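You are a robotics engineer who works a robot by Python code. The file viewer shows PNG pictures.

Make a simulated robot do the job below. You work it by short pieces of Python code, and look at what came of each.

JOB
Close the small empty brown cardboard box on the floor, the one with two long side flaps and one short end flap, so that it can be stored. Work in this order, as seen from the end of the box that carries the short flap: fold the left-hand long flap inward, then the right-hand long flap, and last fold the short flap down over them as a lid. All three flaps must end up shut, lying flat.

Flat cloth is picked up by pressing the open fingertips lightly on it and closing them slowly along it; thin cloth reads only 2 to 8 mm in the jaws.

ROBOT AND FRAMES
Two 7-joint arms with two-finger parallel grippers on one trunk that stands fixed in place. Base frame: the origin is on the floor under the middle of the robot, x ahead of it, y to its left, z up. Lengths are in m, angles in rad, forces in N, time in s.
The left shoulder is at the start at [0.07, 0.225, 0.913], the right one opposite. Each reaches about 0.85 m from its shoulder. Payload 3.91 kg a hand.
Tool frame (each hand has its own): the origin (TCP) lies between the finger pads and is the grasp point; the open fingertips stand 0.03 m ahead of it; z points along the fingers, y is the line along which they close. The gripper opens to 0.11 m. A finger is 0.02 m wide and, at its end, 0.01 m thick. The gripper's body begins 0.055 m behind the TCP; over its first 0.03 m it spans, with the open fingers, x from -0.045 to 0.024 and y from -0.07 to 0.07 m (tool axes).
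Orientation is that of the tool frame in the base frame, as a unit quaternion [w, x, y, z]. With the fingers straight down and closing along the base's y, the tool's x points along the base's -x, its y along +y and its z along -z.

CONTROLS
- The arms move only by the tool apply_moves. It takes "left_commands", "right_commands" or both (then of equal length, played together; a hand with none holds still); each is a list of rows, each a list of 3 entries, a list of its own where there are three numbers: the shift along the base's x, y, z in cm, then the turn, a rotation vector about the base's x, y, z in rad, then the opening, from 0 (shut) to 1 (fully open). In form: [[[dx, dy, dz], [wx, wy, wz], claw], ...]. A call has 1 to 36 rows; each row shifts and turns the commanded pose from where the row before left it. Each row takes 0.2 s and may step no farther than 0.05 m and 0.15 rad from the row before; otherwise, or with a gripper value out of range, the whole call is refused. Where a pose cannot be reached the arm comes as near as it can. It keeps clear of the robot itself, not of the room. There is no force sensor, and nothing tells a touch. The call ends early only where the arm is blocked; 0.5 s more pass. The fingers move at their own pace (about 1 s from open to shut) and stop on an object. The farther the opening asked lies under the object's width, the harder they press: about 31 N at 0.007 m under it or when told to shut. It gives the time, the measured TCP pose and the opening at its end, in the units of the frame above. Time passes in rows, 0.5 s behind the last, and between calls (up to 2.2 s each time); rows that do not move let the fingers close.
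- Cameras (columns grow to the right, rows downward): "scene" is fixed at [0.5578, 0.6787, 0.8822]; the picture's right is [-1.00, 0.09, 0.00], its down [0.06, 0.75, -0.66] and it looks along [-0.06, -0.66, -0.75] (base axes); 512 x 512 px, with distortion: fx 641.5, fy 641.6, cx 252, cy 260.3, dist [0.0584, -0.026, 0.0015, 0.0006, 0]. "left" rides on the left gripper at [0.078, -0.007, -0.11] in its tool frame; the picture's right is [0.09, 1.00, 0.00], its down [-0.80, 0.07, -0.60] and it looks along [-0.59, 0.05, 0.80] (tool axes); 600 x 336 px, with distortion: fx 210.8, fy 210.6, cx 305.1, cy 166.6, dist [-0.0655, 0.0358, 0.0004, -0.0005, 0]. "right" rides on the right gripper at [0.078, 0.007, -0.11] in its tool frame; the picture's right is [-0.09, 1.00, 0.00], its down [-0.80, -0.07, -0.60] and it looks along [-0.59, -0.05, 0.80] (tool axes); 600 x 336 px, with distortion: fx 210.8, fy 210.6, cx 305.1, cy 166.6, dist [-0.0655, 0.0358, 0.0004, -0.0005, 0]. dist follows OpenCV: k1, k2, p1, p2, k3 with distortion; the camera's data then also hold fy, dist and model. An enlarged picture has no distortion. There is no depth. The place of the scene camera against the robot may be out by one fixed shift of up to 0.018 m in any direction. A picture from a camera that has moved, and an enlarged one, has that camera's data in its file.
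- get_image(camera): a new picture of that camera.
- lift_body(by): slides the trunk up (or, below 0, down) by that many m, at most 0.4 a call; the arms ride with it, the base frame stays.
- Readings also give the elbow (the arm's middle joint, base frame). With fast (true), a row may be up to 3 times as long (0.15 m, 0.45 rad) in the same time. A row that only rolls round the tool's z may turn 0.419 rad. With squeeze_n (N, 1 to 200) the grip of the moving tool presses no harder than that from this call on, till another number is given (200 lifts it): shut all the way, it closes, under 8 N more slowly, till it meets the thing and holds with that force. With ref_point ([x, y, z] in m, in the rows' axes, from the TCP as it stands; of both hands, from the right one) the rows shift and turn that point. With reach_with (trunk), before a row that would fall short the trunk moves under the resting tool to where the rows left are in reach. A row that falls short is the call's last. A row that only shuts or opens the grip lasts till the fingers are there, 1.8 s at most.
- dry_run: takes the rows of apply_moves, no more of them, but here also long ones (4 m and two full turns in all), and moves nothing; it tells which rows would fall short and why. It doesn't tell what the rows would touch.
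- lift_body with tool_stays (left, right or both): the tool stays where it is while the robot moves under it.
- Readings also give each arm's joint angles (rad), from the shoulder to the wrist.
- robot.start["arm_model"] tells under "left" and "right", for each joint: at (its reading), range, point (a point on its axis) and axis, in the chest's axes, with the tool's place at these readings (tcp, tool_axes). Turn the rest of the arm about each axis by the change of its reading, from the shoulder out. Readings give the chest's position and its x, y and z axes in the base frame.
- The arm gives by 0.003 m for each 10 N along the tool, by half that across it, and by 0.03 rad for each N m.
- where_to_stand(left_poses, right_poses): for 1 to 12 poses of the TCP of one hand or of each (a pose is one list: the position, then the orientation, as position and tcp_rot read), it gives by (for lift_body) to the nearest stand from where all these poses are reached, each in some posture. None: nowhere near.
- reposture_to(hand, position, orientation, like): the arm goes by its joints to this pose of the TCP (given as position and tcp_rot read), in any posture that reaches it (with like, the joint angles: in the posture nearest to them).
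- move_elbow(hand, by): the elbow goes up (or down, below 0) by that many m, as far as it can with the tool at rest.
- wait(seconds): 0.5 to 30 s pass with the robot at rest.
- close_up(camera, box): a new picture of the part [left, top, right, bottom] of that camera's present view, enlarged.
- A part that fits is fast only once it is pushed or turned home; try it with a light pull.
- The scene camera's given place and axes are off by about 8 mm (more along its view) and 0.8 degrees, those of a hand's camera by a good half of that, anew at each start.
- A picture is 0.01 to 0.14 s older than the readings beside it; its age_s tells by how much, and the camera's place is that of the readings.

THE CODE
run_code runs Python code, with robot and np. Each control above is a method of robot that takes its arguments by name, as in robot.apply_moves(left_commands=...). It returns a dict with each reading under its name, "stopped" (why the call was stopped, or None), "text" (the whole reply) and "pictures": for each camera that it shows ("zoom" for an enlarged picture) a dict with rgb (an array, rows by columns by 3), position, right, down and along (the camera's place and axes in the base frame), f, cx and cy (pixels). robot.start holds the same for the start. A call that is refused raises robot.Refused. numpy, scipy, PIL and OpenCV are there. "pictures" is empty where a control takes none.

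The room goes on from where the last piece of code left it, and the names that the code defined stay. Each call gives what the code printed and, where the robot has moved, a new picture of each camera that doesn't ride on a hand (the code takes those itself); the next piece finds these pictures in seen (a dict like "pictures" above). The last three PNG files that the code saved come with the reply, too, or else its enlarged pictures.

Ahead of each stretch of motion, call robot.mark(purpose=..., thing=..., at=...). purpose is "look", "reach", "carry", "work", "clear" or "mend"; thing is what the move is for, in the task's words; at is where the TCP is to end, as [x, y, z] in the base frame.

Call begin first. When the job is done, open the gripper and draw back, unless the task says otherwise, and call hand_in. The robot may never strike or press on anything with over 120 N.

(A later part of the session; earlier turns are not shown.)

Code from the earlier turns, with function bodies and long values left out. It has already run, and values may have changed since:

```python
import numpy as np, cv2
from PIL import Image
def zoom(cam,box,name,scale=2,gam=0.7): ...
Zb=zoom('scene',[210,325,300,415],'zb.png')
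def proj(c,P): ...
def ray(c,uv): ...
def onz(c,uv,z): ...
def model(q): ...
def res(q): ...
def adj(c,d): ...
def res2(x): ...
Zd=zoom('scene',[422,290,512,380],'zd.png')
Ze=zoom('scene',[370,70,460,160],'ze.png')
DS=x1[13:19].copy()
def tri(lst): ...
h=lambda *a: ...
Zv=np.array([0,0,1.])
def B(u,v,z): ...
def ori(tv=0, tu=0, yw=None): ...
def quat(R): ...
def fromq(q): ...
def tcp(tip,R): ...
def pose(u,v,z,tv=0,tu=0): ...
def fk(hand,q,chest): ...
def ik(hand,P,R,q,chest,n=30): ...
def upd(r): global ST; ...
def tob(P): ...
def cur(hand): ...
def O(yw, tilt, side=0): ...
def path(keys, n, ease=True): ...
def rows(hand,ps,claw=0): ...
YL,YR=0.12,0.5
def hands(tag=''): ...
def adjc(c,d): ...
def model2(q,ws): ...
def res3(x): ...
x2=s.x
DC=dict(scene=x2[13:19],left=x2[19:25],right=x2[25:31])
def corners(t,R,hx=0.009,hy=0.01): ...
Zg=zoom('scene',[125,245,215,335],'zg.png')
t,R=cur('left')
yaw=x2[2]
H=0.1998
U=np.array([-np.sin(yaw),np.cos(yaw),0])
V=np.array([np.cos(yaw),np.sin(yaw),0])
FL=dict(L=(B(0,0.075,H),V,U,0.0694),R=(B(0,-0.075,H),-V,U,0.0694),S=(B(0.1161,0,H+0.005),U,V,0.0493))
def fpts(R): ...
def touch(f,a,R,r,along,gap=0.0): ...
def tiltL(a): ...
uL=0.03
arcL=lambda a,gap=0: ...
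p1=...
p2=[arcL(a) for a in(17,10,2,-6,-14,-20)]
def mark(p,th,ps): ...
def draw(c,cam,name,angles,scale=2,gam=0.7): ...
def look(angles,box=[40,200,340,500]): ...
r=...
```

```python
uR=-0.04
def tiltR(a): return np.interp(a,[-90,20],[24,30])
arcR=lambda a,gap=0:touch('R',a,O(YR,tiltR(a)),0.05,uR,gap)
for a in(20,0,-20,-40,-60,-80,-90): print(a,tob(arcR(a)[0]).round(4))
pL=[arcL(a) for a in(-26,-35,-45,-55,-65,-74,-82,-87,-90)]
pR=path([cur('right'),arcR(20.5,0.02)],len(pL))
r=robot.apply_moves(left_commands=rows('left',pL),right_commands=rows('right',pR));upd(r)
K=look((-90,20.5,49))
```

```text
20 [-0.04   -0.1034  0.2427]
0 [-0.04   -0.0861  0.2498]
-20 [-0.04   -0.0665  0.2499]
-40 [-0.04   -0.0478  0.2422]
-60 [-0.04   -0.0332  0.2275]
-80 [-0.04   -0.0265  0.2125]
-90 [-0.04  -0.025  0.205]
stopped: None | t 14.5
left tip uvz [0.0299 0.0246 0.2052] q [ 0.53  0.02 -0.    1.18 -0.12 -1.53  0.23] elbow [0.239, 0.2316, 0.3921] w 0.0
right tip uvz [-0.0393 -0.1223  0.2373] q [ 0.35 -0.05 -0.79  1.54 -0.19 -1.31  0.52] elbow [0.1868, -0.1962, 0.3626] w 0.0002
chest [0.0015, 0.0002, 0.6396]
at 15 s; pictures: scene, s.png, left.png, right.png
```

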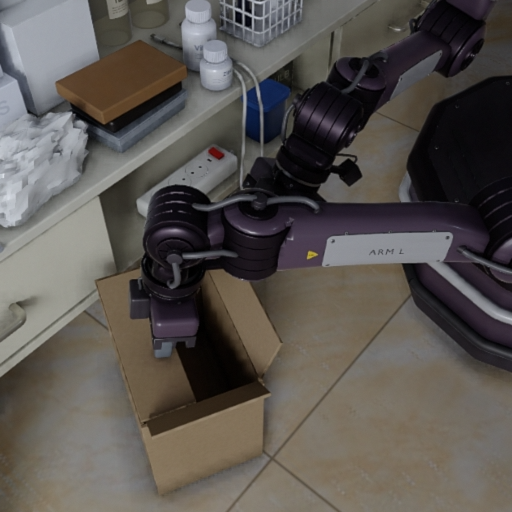

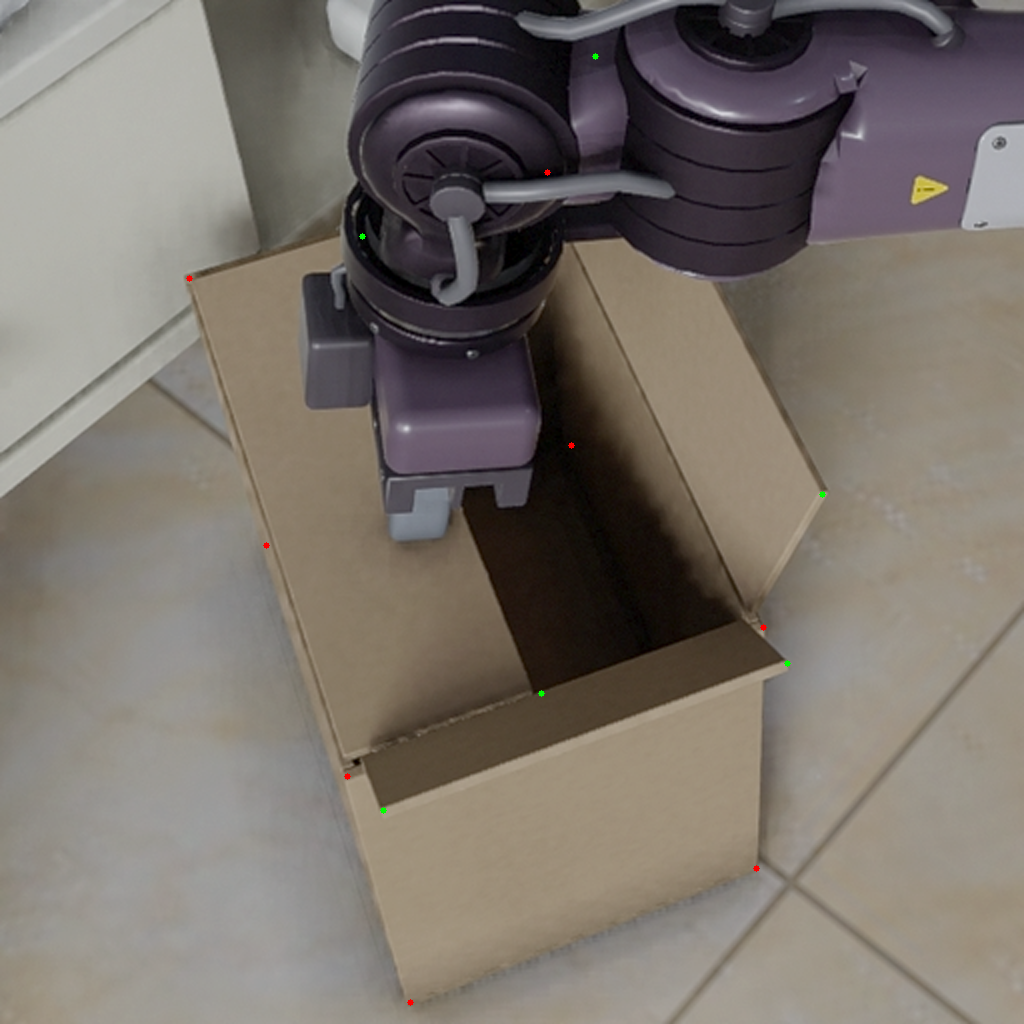

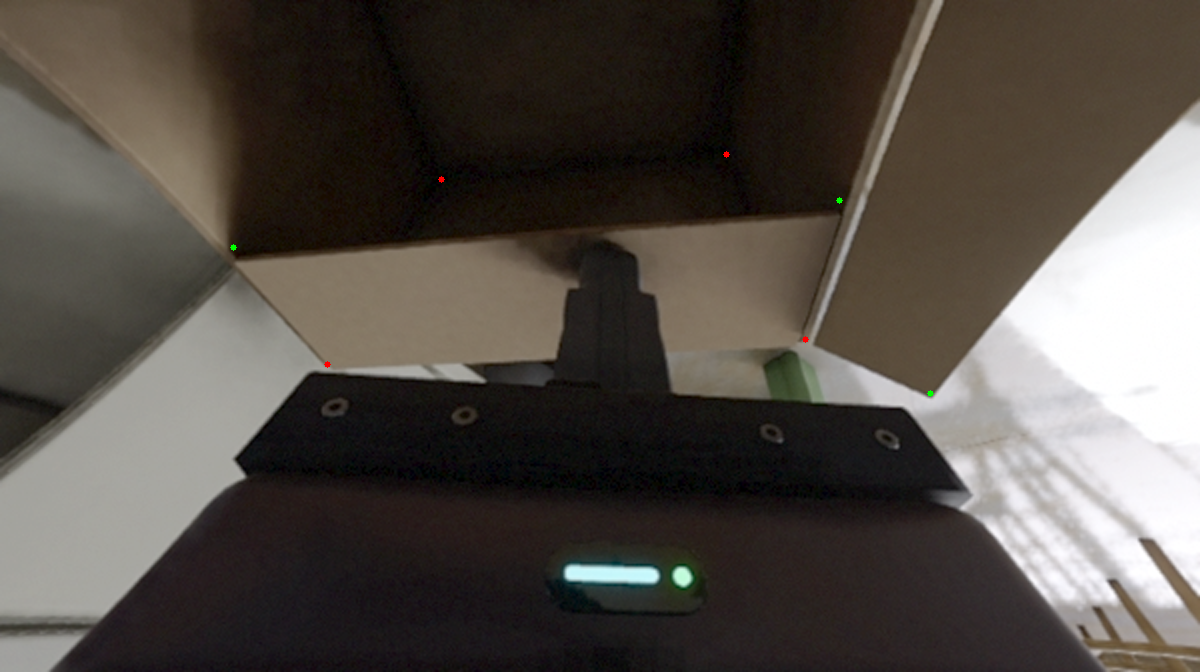

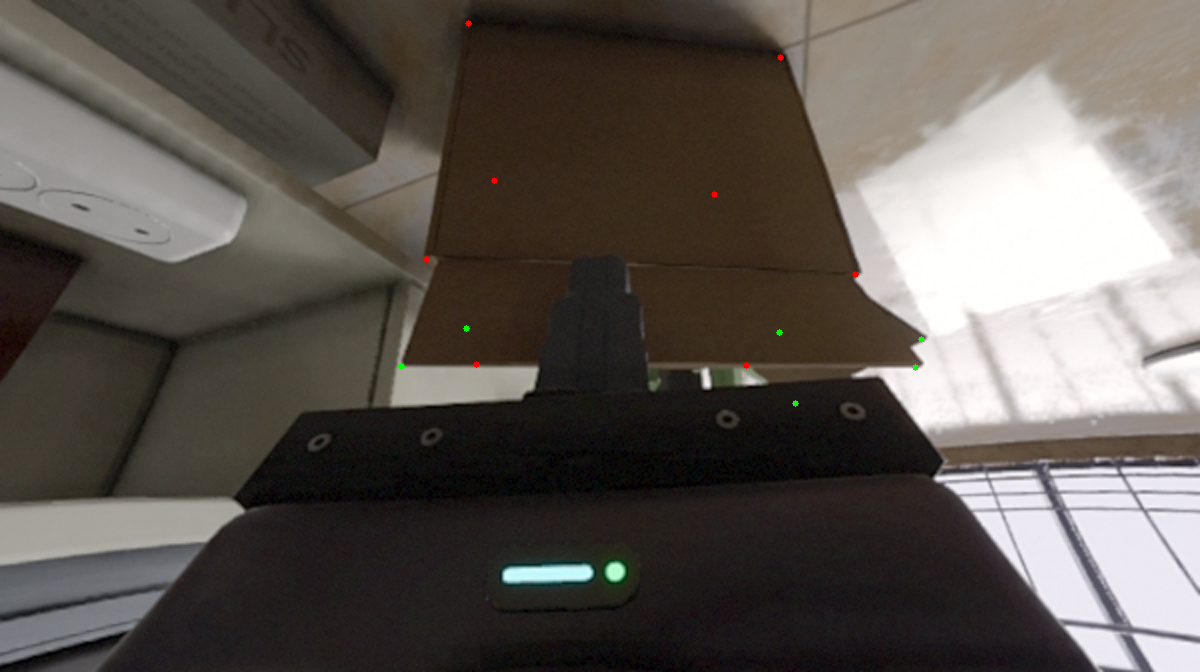

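```python
A1=zoom('scene',[130,365,220,455],'a1.png')
A2=zoom('left',[360,80,480,200],'a2.png',gam=0.55)
A3=zoom('left',[90,100,210,200],'a3.png',gam=0.55)
```

```text
{'position': array([0.5578, 0.6787, 0.8822]), 'right': array([-0.9963,  0.0863,  0.    ]), 'down': array([ 0.0646,  0.7458, -0.6631]), 'along': array([-0.0572, -0.6606, -0.7486]), 'f': 3659.9, 'cx': 693.3, 'cy': -593.1, 'age_s': 0.039} (512, 512, 3)
{'position': array([0.5381, 0.2119, 0.3296]), 'right': array([-0.2012,  0.9795, -0.0147]), 'down': array([0.6688, 0.1484, 0.7284]), 'along': array([ 0.7156,  0.1367, -0.685 ]), 'f': 564.6, 'cx': -15.9, 'cy': 239.8, 'age_s': 0.027} (332, 600, 3)
{'position': array([0.5381, 0.2119, 0.3296]), 'right': array([-0.2012,  0.9795, -0.0147]), 'down': array([0.6688, 0.1484, 0.7284]), 'along': array([ 0.7156,  0.1367, -0.685 ]), 'f': 680.0, 'cx': 811.6, 'cy': 221.2, 'age_s': 0.027} (332, 600, 3)
at 15 s; pictures: a1.png, a2.png, a3.png
```

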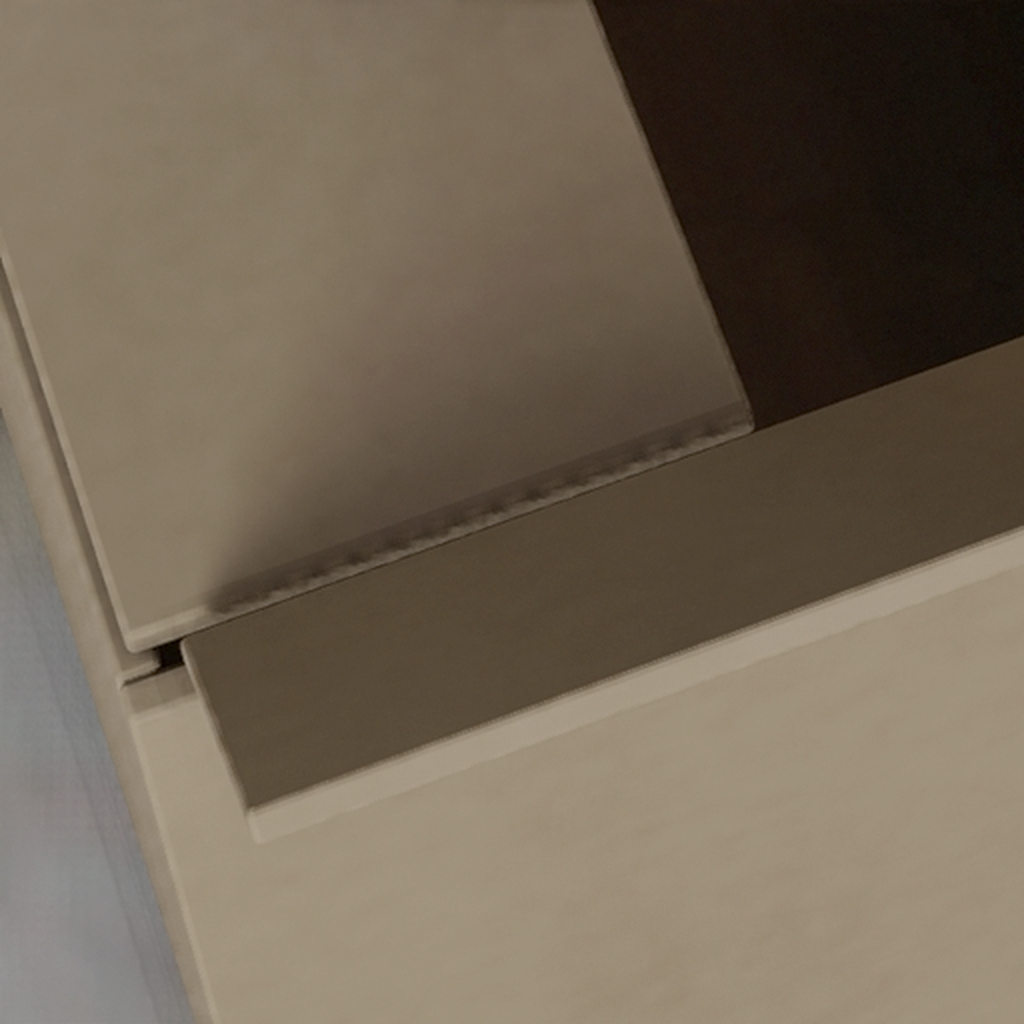

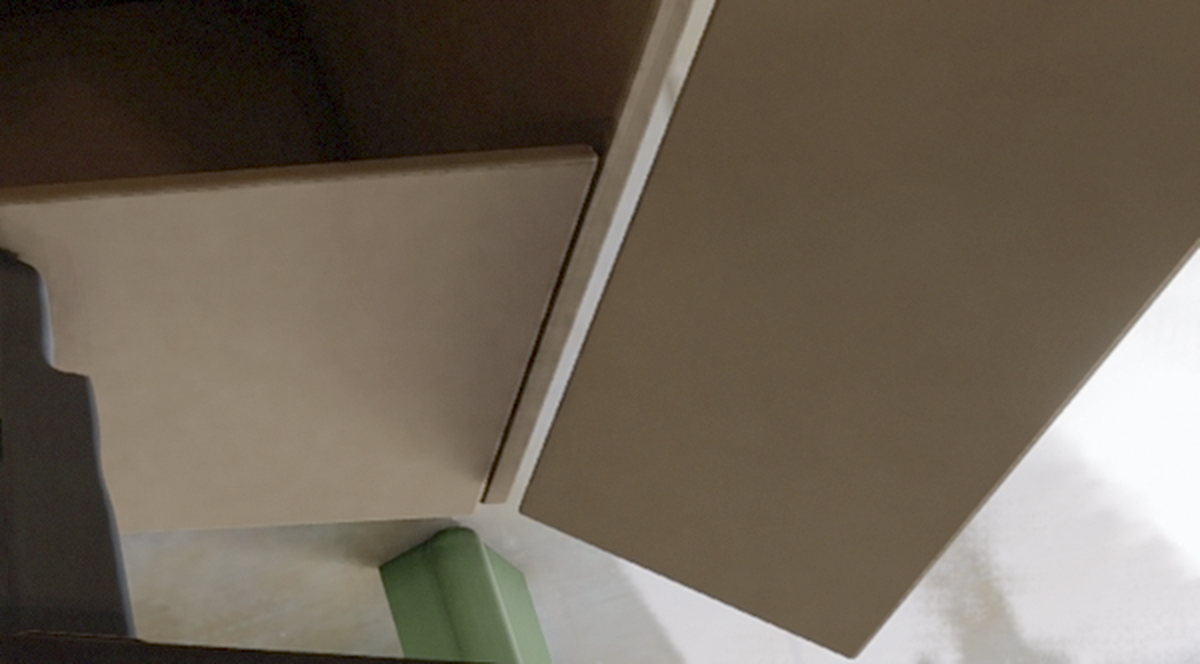

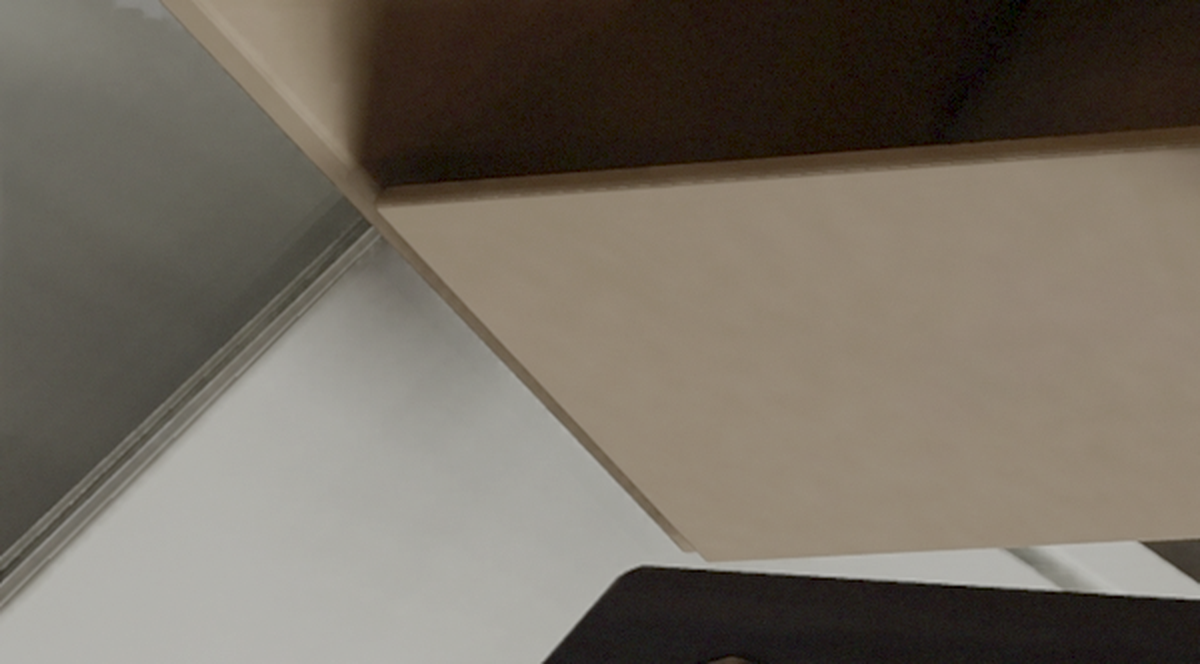

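```python
pL=path([cur('left'),(B(0.033,0.024,0.218),O(YL,10)),(B(0.048,0.022,0.24),O(YL,10,-2))],3)
mark('clear','left-hand long flap',pL[-1])
r=robot.apply_moves(left_commands=rows('left',pL));upd(r)
A1=zoom('scene',[130,365,220,455],'a1.png')
A2=zoom('left',[300,30,480,170],'a2.png',gam=0.55)
```

```text
stopped: None | t 15.6
left tip uvz [0.0473 0.0242 0.2371] q [ 0.53  0.01  0.09  1.27 -0.14 -1.63  0.18] elbow [0.2401, 0.2271, 0.3936] w 0.0
right tip uvz [-0.0395 -0.1226  0.2368] q [ 0.35 -0.05 -0.79  1.54 -0.19 -1.31  0.52] elbow [0.1864, -0.1972, 0.3655] w 0.0002
chest [0.0019, 0.0004, 0.6395]
{'position': array([0.5578, 0.6787, 0.8822]), 'right': array([-0.9963,  0.0863,  0.    ]), 'down': array([ 0.0646,  0.7458, -0.6631]), 'along': array([-0.0572, -0.6606, -0.7486]), 'f': 3659.9, 'cx': 693.3, 'cy': -593.1, 'age_s': 0.087} (512, 512, 3)
{'position': array([0.5328, 0.2342, 0.3626]), 'right': array([-0.2001,  0.9784, -0.0511]), 'down': array([0.6729, 0.1752, 0.7187]), 'along': array([ 0.7122,  0.1095, -0.6934]), 'f': 484.6, 'cx': 98.3, 'cy': 323.8, 'age_s': 0.041} (332, 600, 3)
at 16 s; pictures: scene, a1.png, a2.png
```

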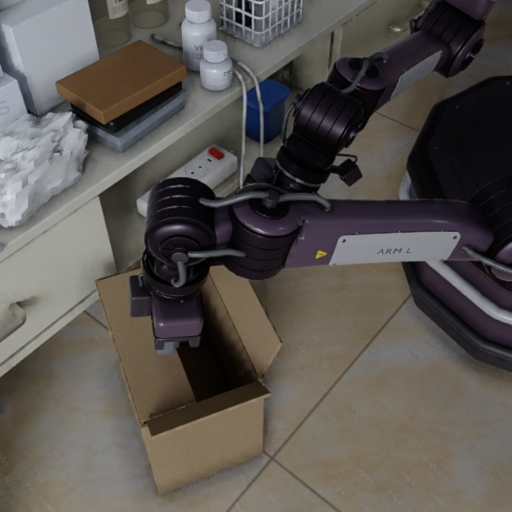

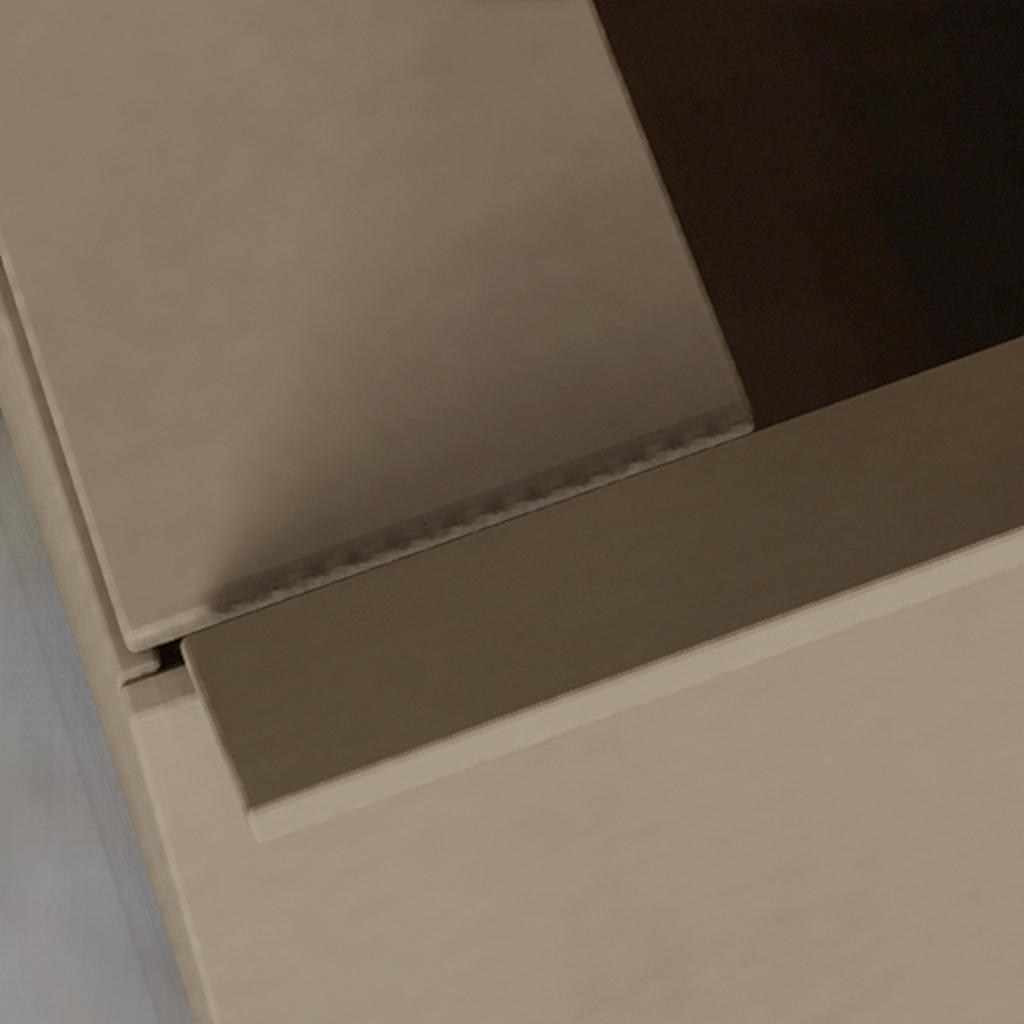

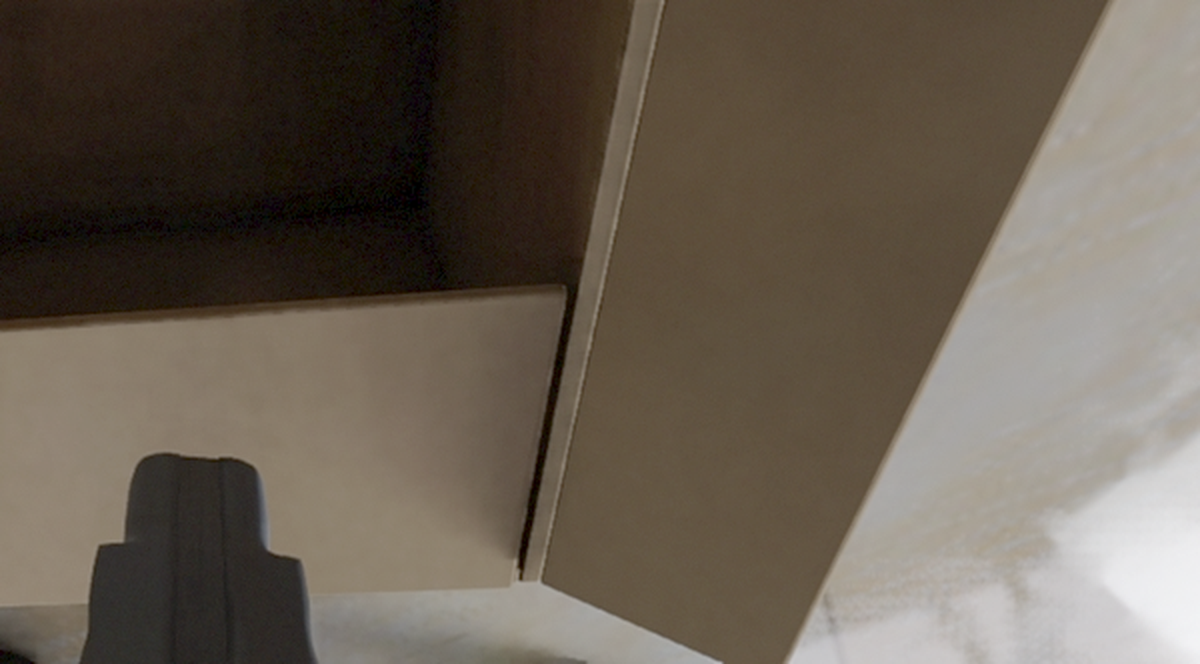

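```python
arcS=lambda a,gap=0:touch('S',a,O(YL,np.interp(a,[-90,49],[6,10]),np.interp(a,[-90,0,49],[-6,-16,-20])),np.interp(a,[-90,20,49],[0.034,0.036,0.041]),0.004,gap)
for a in(49,40,20,0,-20,-40,-60,-80,-90): print(a,tob(arcS(a)[0]).round(4))
pR=[arcR(20.5,0.012),arcR(20.5,0.002)]+[arcR(a) for a in(12,2,-9,-20,-31,-42,-53,-64,-74,-82,-87)]+[arcR(-90,0.0005)]
pL=path([cur('left'),(B(0.10,0.016,0.262),O(YL,10,-9)),(B(0.152,0.009,0.263),O(YL,10,-17)),(B(0.178,0.005,0.244),O(YL,10,-20)),arcS(49,0.009)],11)
pL=pL+[pL[-1]]*(len(pR)-len(pL))
print([tob(p[0]).round(3).tolist() for p in pL])
rl,rr=rows('left',pL),rows('right',pR)
d=robot.dry_run(left_commands=rl,right_commands=rr);print(d['text'])
if 'every row is in reach' in d['text']:
    mark('work','right-hand long flap',pR[-1])
    r=robot.apply_moves(left_commands=rl,right_commands=rr);upd(r)
    K=look((-90,-90,49))
```

```text
49 [0.1589 0.004  0.218 ]
40 [0.1541 0.004  0.2244]
20 [0.1404 0.004  0.2343]
0 [0.1278 0.004  0.2404]
-20 [0.1135 0.004  0.2414]
-40 [0.0995 0.004  0.2364]
-60 [0.0887 0.004  0.2264]
-80 [0.0829 0.004  0.2134]
-90 [0.0821 0.004  0.2082]
[[0.055, 0.023, 0.243], [0.067, 0.021, 0.25], [0.081, 0.019, 0.258], [0.099, 0.016, 0.262], [0.118, 0.014, 0.263], [0.139, 0.011, 0.263], [0.158, 0.008, 0.262], [0.176, 0.005, 0.249], [0.177, 0.005, 0.236], [0.172, 0.004, 0.222], [0.165, 0.004, 0.211], [0.165, 0.004, 0.211], [0.165, 0.004, 0.211], [0.165, 0.004, 0.211]]
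every row is in reach
stopped: None | t 20.1
left tip uvz [0.1663 0.0016 0.2119] q [ 0.56 -0.03  0.53  1.25  0.69 -1.72 -0.98] elbow [0.2454, 0.225, 0.3929] w 0.0
right tip uvz [-0.0396 -0.0253  0.2084] q [ 0.76 -0.24 -0.73  0.85 -0.49 -1.1   0.76] elbow [0.2803, -0.1403, 0.4403] w 0.0002
chest [0.0025, 0.0017, 0.6384]
at 20 s; pictures: scene, s.png, left.png, right.png
```

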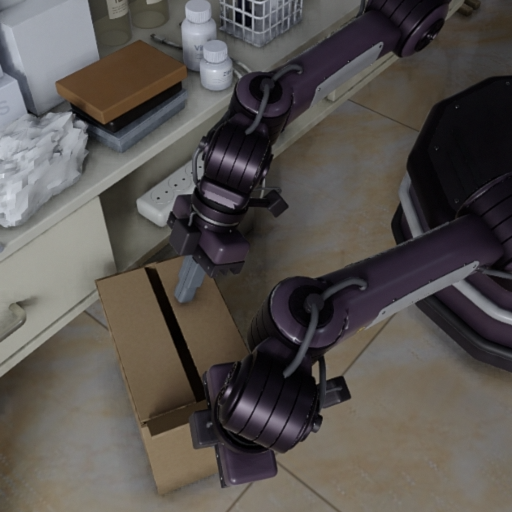

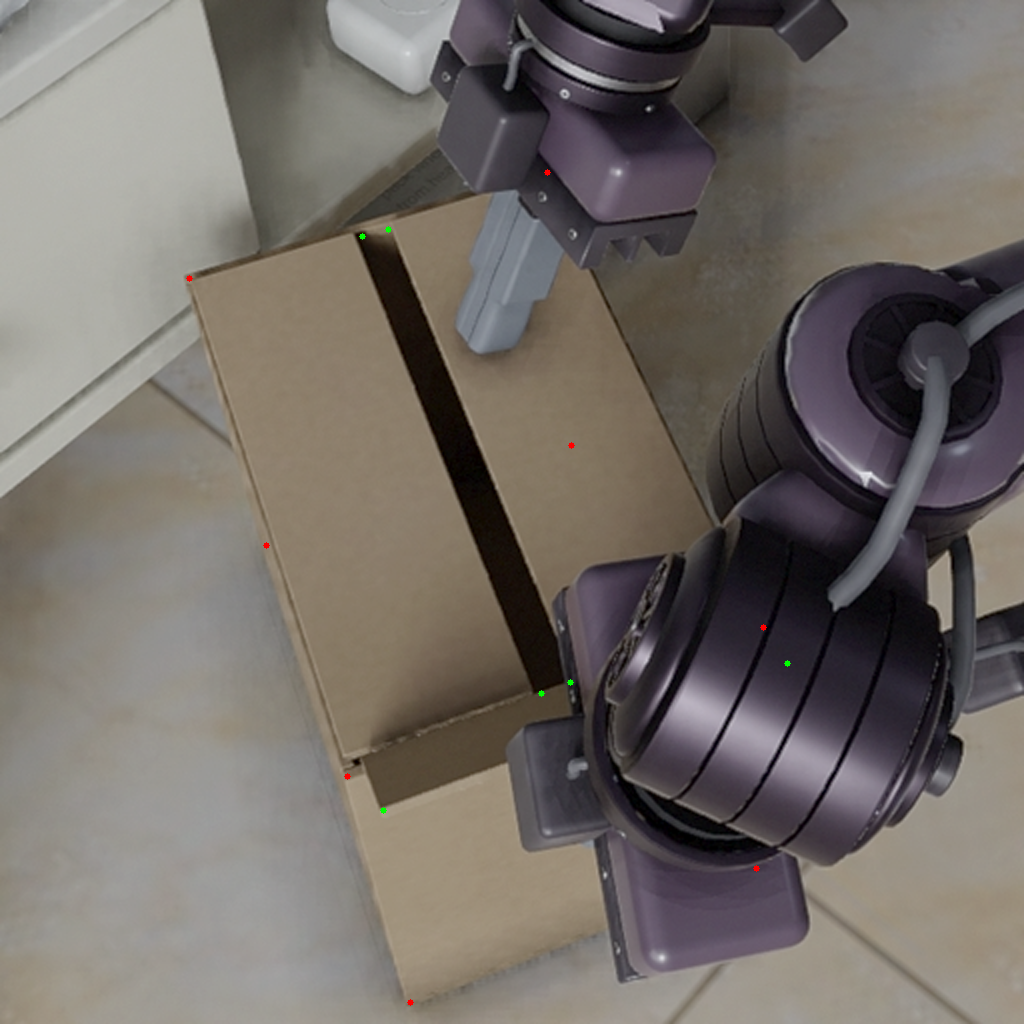

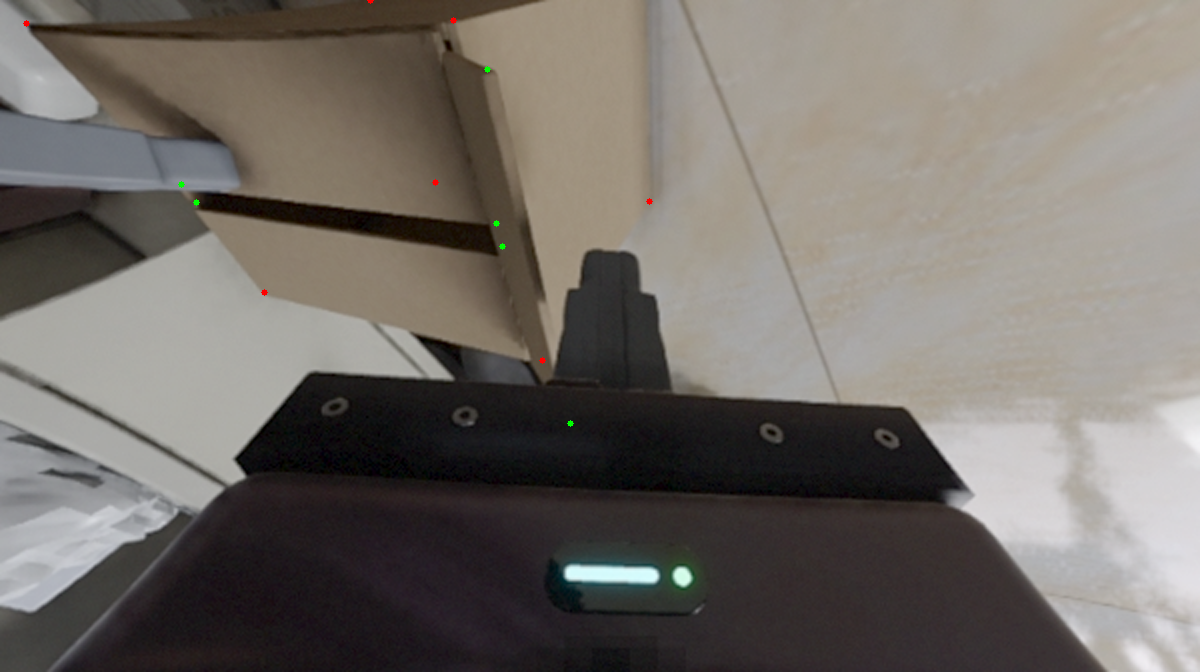

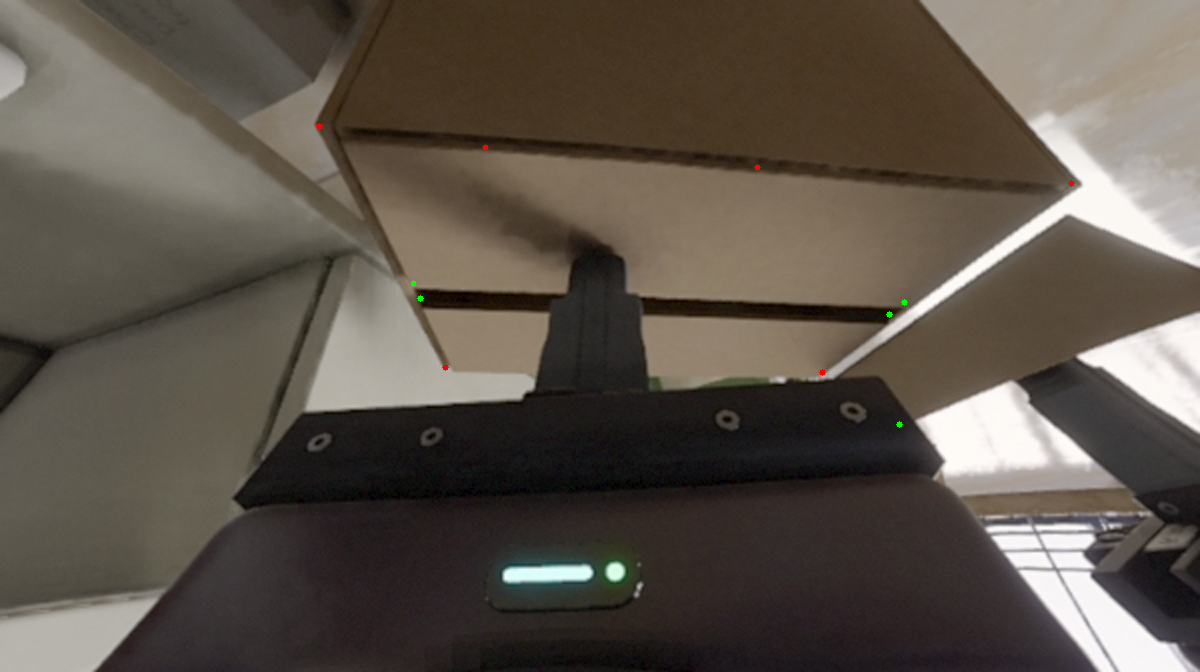

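```python
A1=zoom('left',[195,0,285,60],'a1.png',gam=0.7)
A2=zoom('right',[480,70,600,170],'a2.png',gam=0.6)
print('base R',[ (tob(P).round(4),e) for P,e in [tri([(adjc(K['left'],DC['left']),h(445,51)),(adjc(K['right'],DC['right']),h(1070,215)),(adjc(Zb,DC['scene']),h(549,632))])]])
print('rim R',[ (tob(P).round(4),e) for P,e in [tri([(adjc(K['left'],DC['left']),h(452,22)),(adjc(K['right'],DC['right']),h(1079,184)),(adjc(Zb,DC['scene']),h(618,668))])]])
```

```text
{'position': array([0.4718, 0.3786, 0.331 ]), 'right': array([-0.1989,  0.9113, -0.3603]), 'down': array([0.6436, 0.3988, 0.6532]), 'along': array([ 0.739 , -0.102 , -0.6659]), 'f': 1099.8, 'cx': 648.9, 'cy': 897.4, 'age_s': 0.036} (332, 600, 3)
{'position': array([0.4946, 0.0962, 0.3026]), 'right': array([-0.4   ,  0.9158,  0.036 ]), 'down': array([0.4595, 0.1664, 0.8724]), 'along': array([ 0.793 ,  0.3655, -0.4874]), 'f': 677.2, 'cx': -424.7, 'cy': 320.6, 'age_s': 0.036} (332, 600, 3)
base R [(array([ 0.118 , -0.0699,  0.2086]), [array([-0.9, -0.4]), array([-2. ,  0.9]), array([3.8, 2.9])])]
rim R [(array([ 0.1191, -0.0765,  0.2009]), [array([ 1.1, -0.8]), array([-0.6,  0.7]), array([-0.8, -2.9])])]
at 20 s; pictures: a1.png, a2.png
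```

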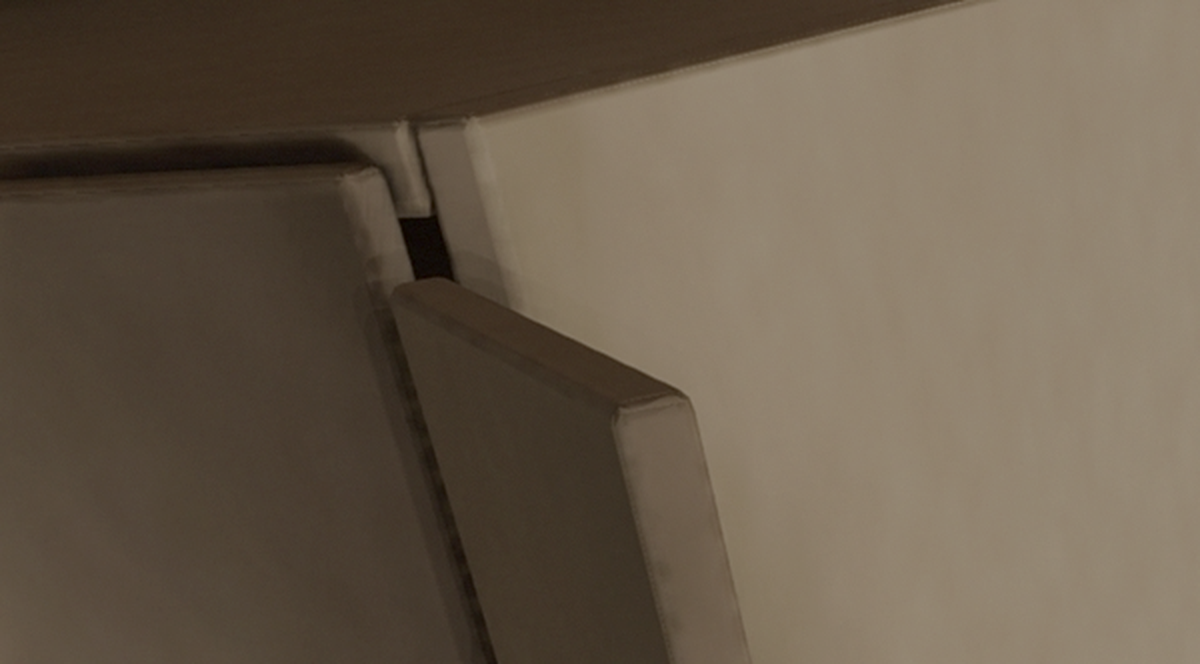

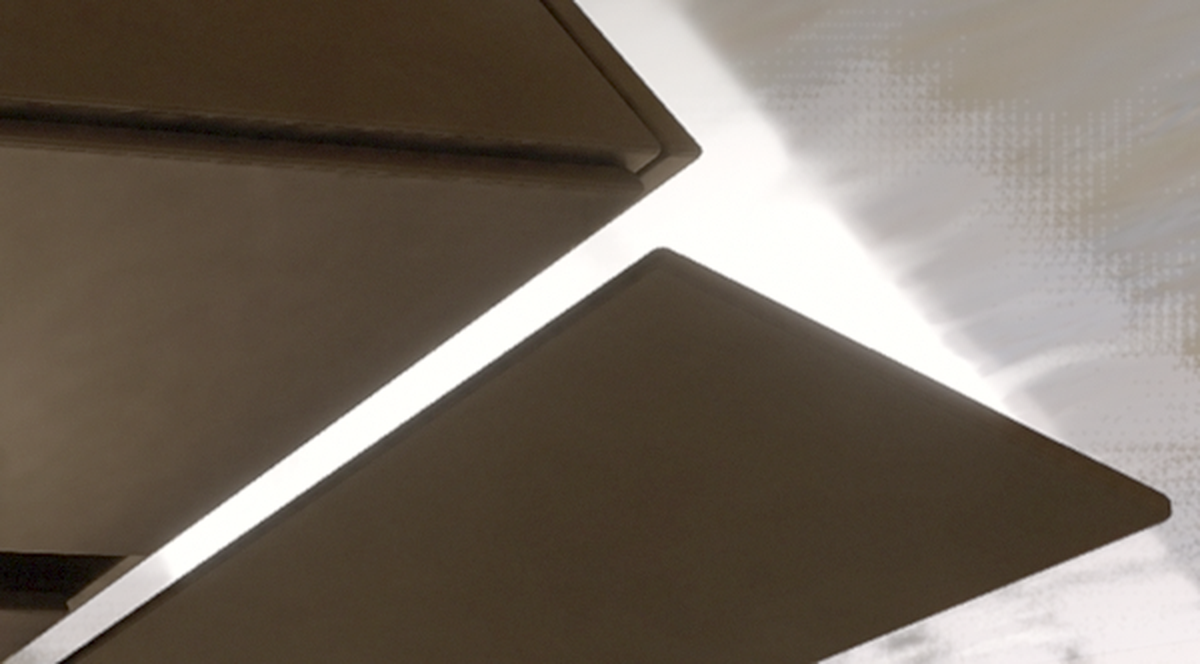

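```python
FL['S']=(B(0.1175,0,0.2075),U,V,0.046)
arcS=lambda a,gap=0:touch('S',a,O(YL,np.interp(a,[-90,49],[6,10]),np.interp(a,[-90,0,49],[-6,-16,-20])),np.interp(a,[-90,20,49],[0.031,0.033,0.038]),0.002,gap)
pL=[arcS(49,0.003)]+[arcS(a) for a in(44,35,24,12,0,-13,-26,-39,-52,-64,-74,-82,-87)]+[arcS(-90,-0.001)]
print([tob(p[0]).round(4).tolist() for p in pL])
pR=path([cur('right'),(B(-0.042,-0.04,0.24),O(YR,24)),(B(-0.05,-0.10,0.29),O(YR,25)),(B(-0.06,-0.18,0.32),O(YR,26))],12)
pR=pR+[pR[-1]]*(len(pL)-len(pR))
rl,rr=rows('left',pL),rows('right',pR,[0,0,0]+[1]*(len(pR)-3))
d=robot.dry_run(left_commands=rl,right_commands=rr);print(d['text'])
if 'every row is in reach' in d['text']:
    mark('work','short end flap',pL[-1])
    r=robot.apply_moves(left_commands=rl,right_commands=rr);upd(r)
    K=look((-90,-90,-90))
```

```text
[[0.1597, 0.002, 0.2168], [0.1556, 0.002, 0.2224], [0.1505, 0.002, 0.2278], [0.1436, 0.002, 0.2328], [0.1363, 0.002, 0.2371], [0.1292, 0.002, 0.2401], [0.1207, 0.002, 0.2415], [0.1118, 0.002, 0.2405], [0.1034, 0.002, 0.2372], [0.0961, 0.002, 0.2316], [0.0912, 0.002, 0.2254], [0.0884, 0.002, 0.2194], [0.087, 0.002, 0.2142], [0.0866, 0.002, 0.2121], [0.0865, 0.002, 0.2099]]
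every row is in reach
stopped: None | t 25.2
left tip uvz [8.370e-02 1.000e-04 2.105e-01] q [ 0.54  0.    0.06  1.22  0.77 -1.67 -0.69] elbow [0.2417, 0.2259, 0.3889] w 0.0
right tip uvz [-0.0611 -0.1798  0.3178] q [ 1.48  0.2  -1.64  1.75 -1.25 -0.48  2.54] elbow [0.3677, -0.26, 0.6105] w 0.1101
chest [0.0026, 0.0007, 0.638]
at 25 s; pictures: scene, s.png, left.png, right.png
```

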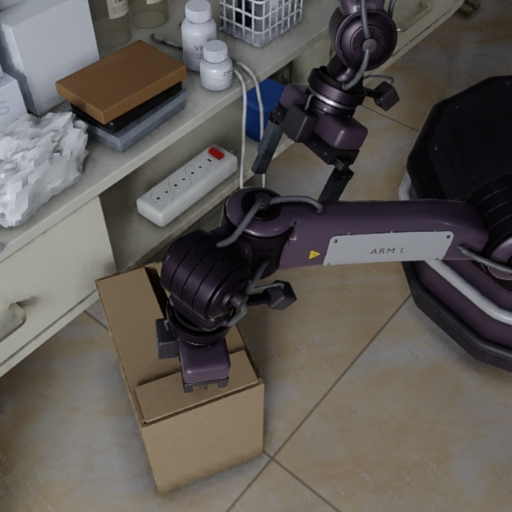

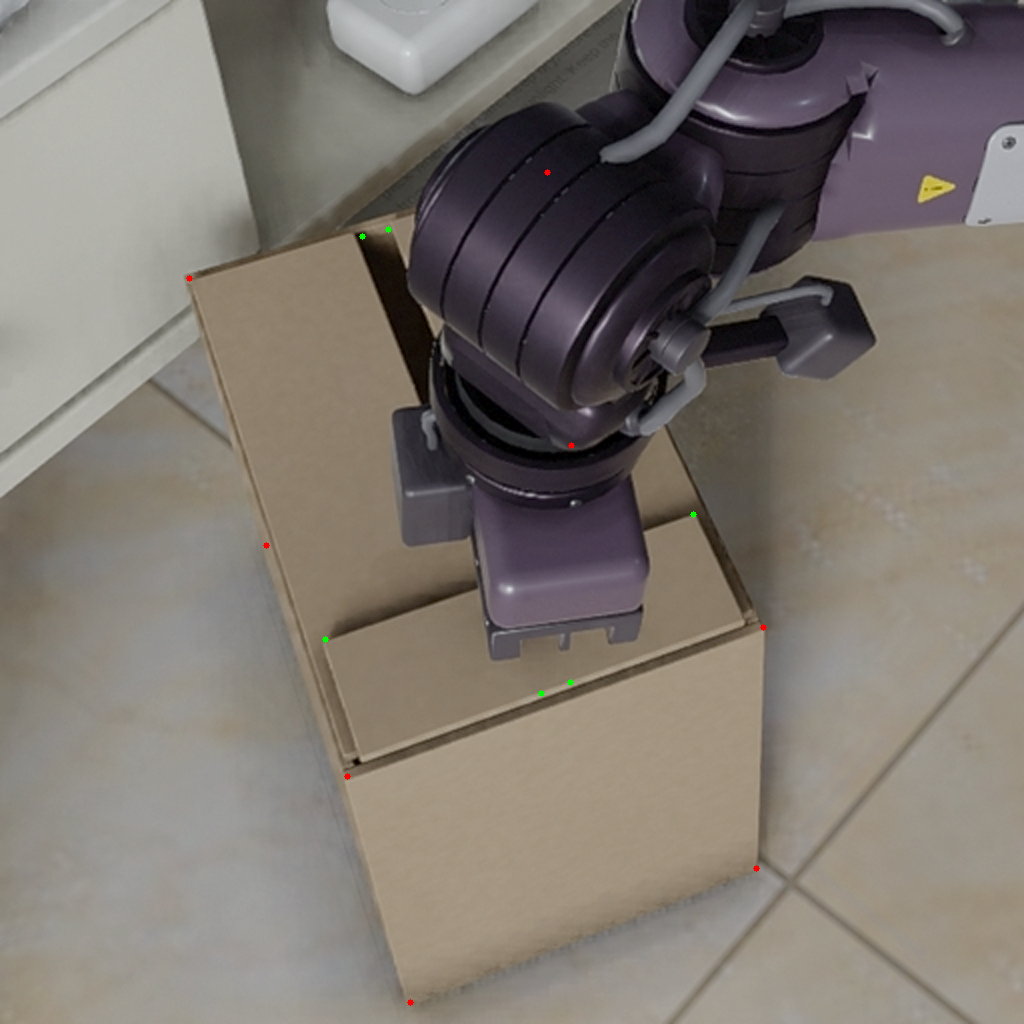

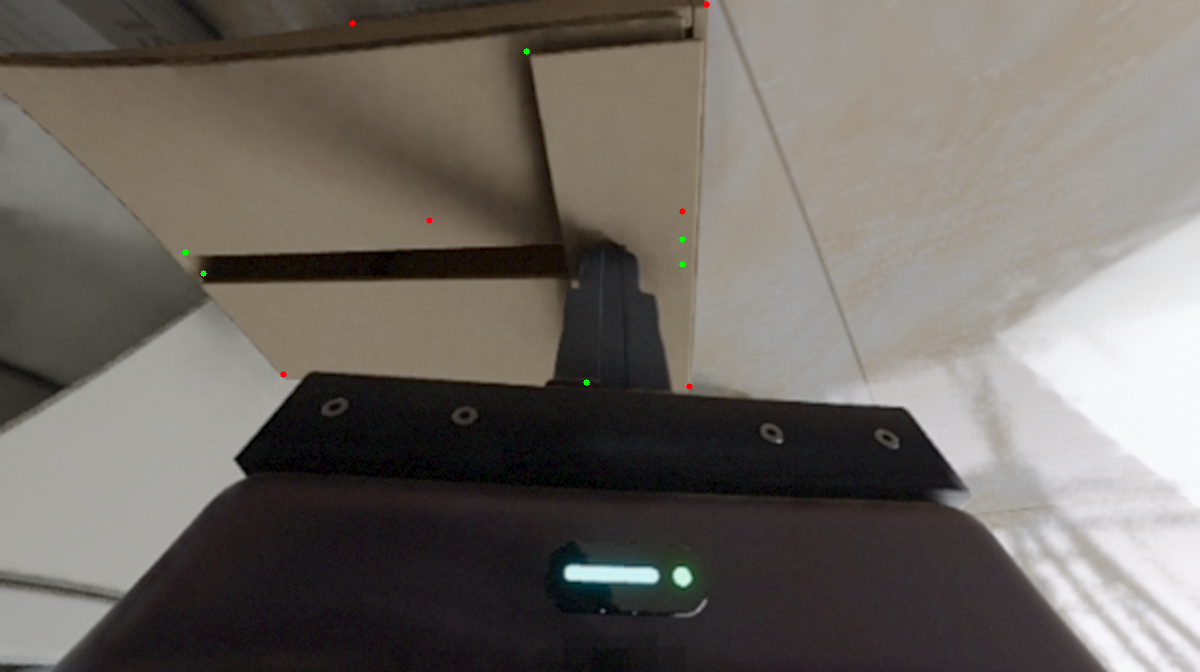

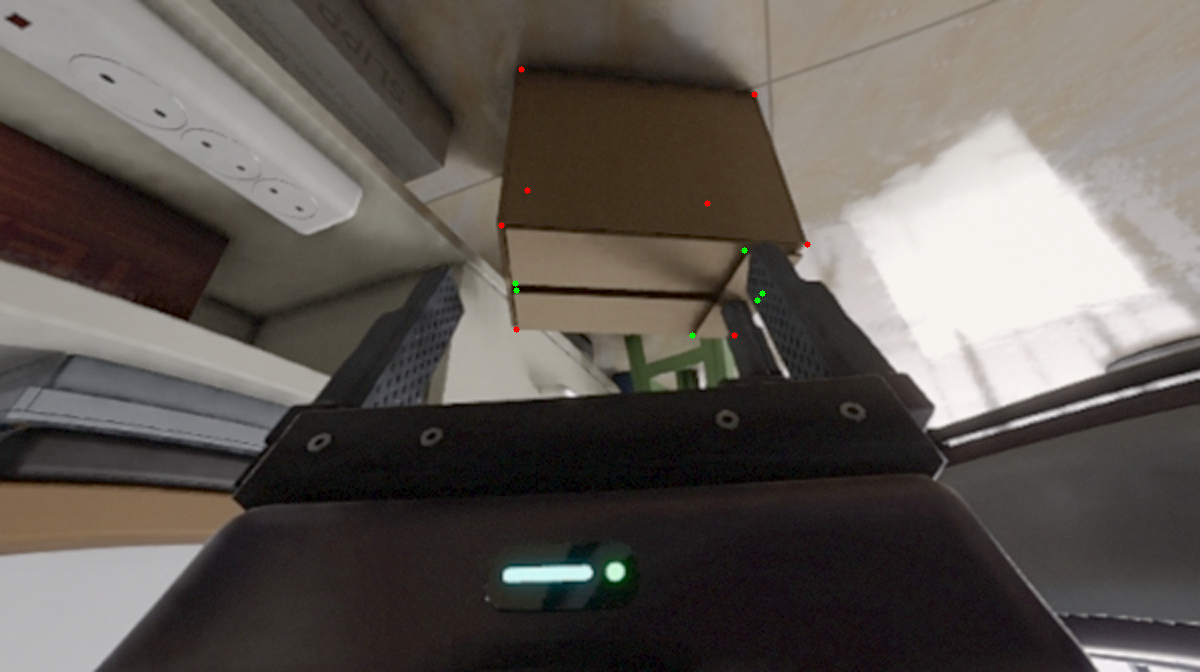

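```python
A1=zoom('scene',[195,330,285,420],'a1.png')
A2=zoom('left',[250,0,370,65],'a2.png',gam=0.7)
A3=zoom('scene',[115,365,205,455],'a3.png')
```

```text
{'position': array([0.5578, 0.6787, 0.8822]), 'right': array([-0.9963,  0.0863,  0.    ]), 'down': array([ 0.0646,  0.7458, -0.6631]), 'along': array([-0.0572, -0.6606, -0.7486]), 'f': 3656.6, 'cx': 324.1, 'cy': -395.4, 'age_s': 0.071} (512, 512, 3)
{'position': array([0.5083, 0.2712, 0.3426]), 'right': array([-0.2053,  0.972 , -0.1144]), 'down': array([0.7159, 0.2288, 0.6597]), 'along': array([ 0.6674,  0.0536, -0.7428]), 'f': 1015.9, 'cx': 274.9, 'cy': 828.9, 'age_s': 0.025} (332, 600, 3)
{'position': array([0.5578, 0.6787, 0.8822]), 'right': array([-0.9963,  0.0863,  0.    ]), 'down': array([ 0.0646,  0.7458, -0.6631]), 'along': array([-0.0572, -0.6606, -0.7486]), 'f': 3663.2, 'cx': 779.0, 'cy': -593.6, 'age_s': 0.071} (512, 512, 3)
at 25 s; pictures: a1.png, a2.png, a3.png
```

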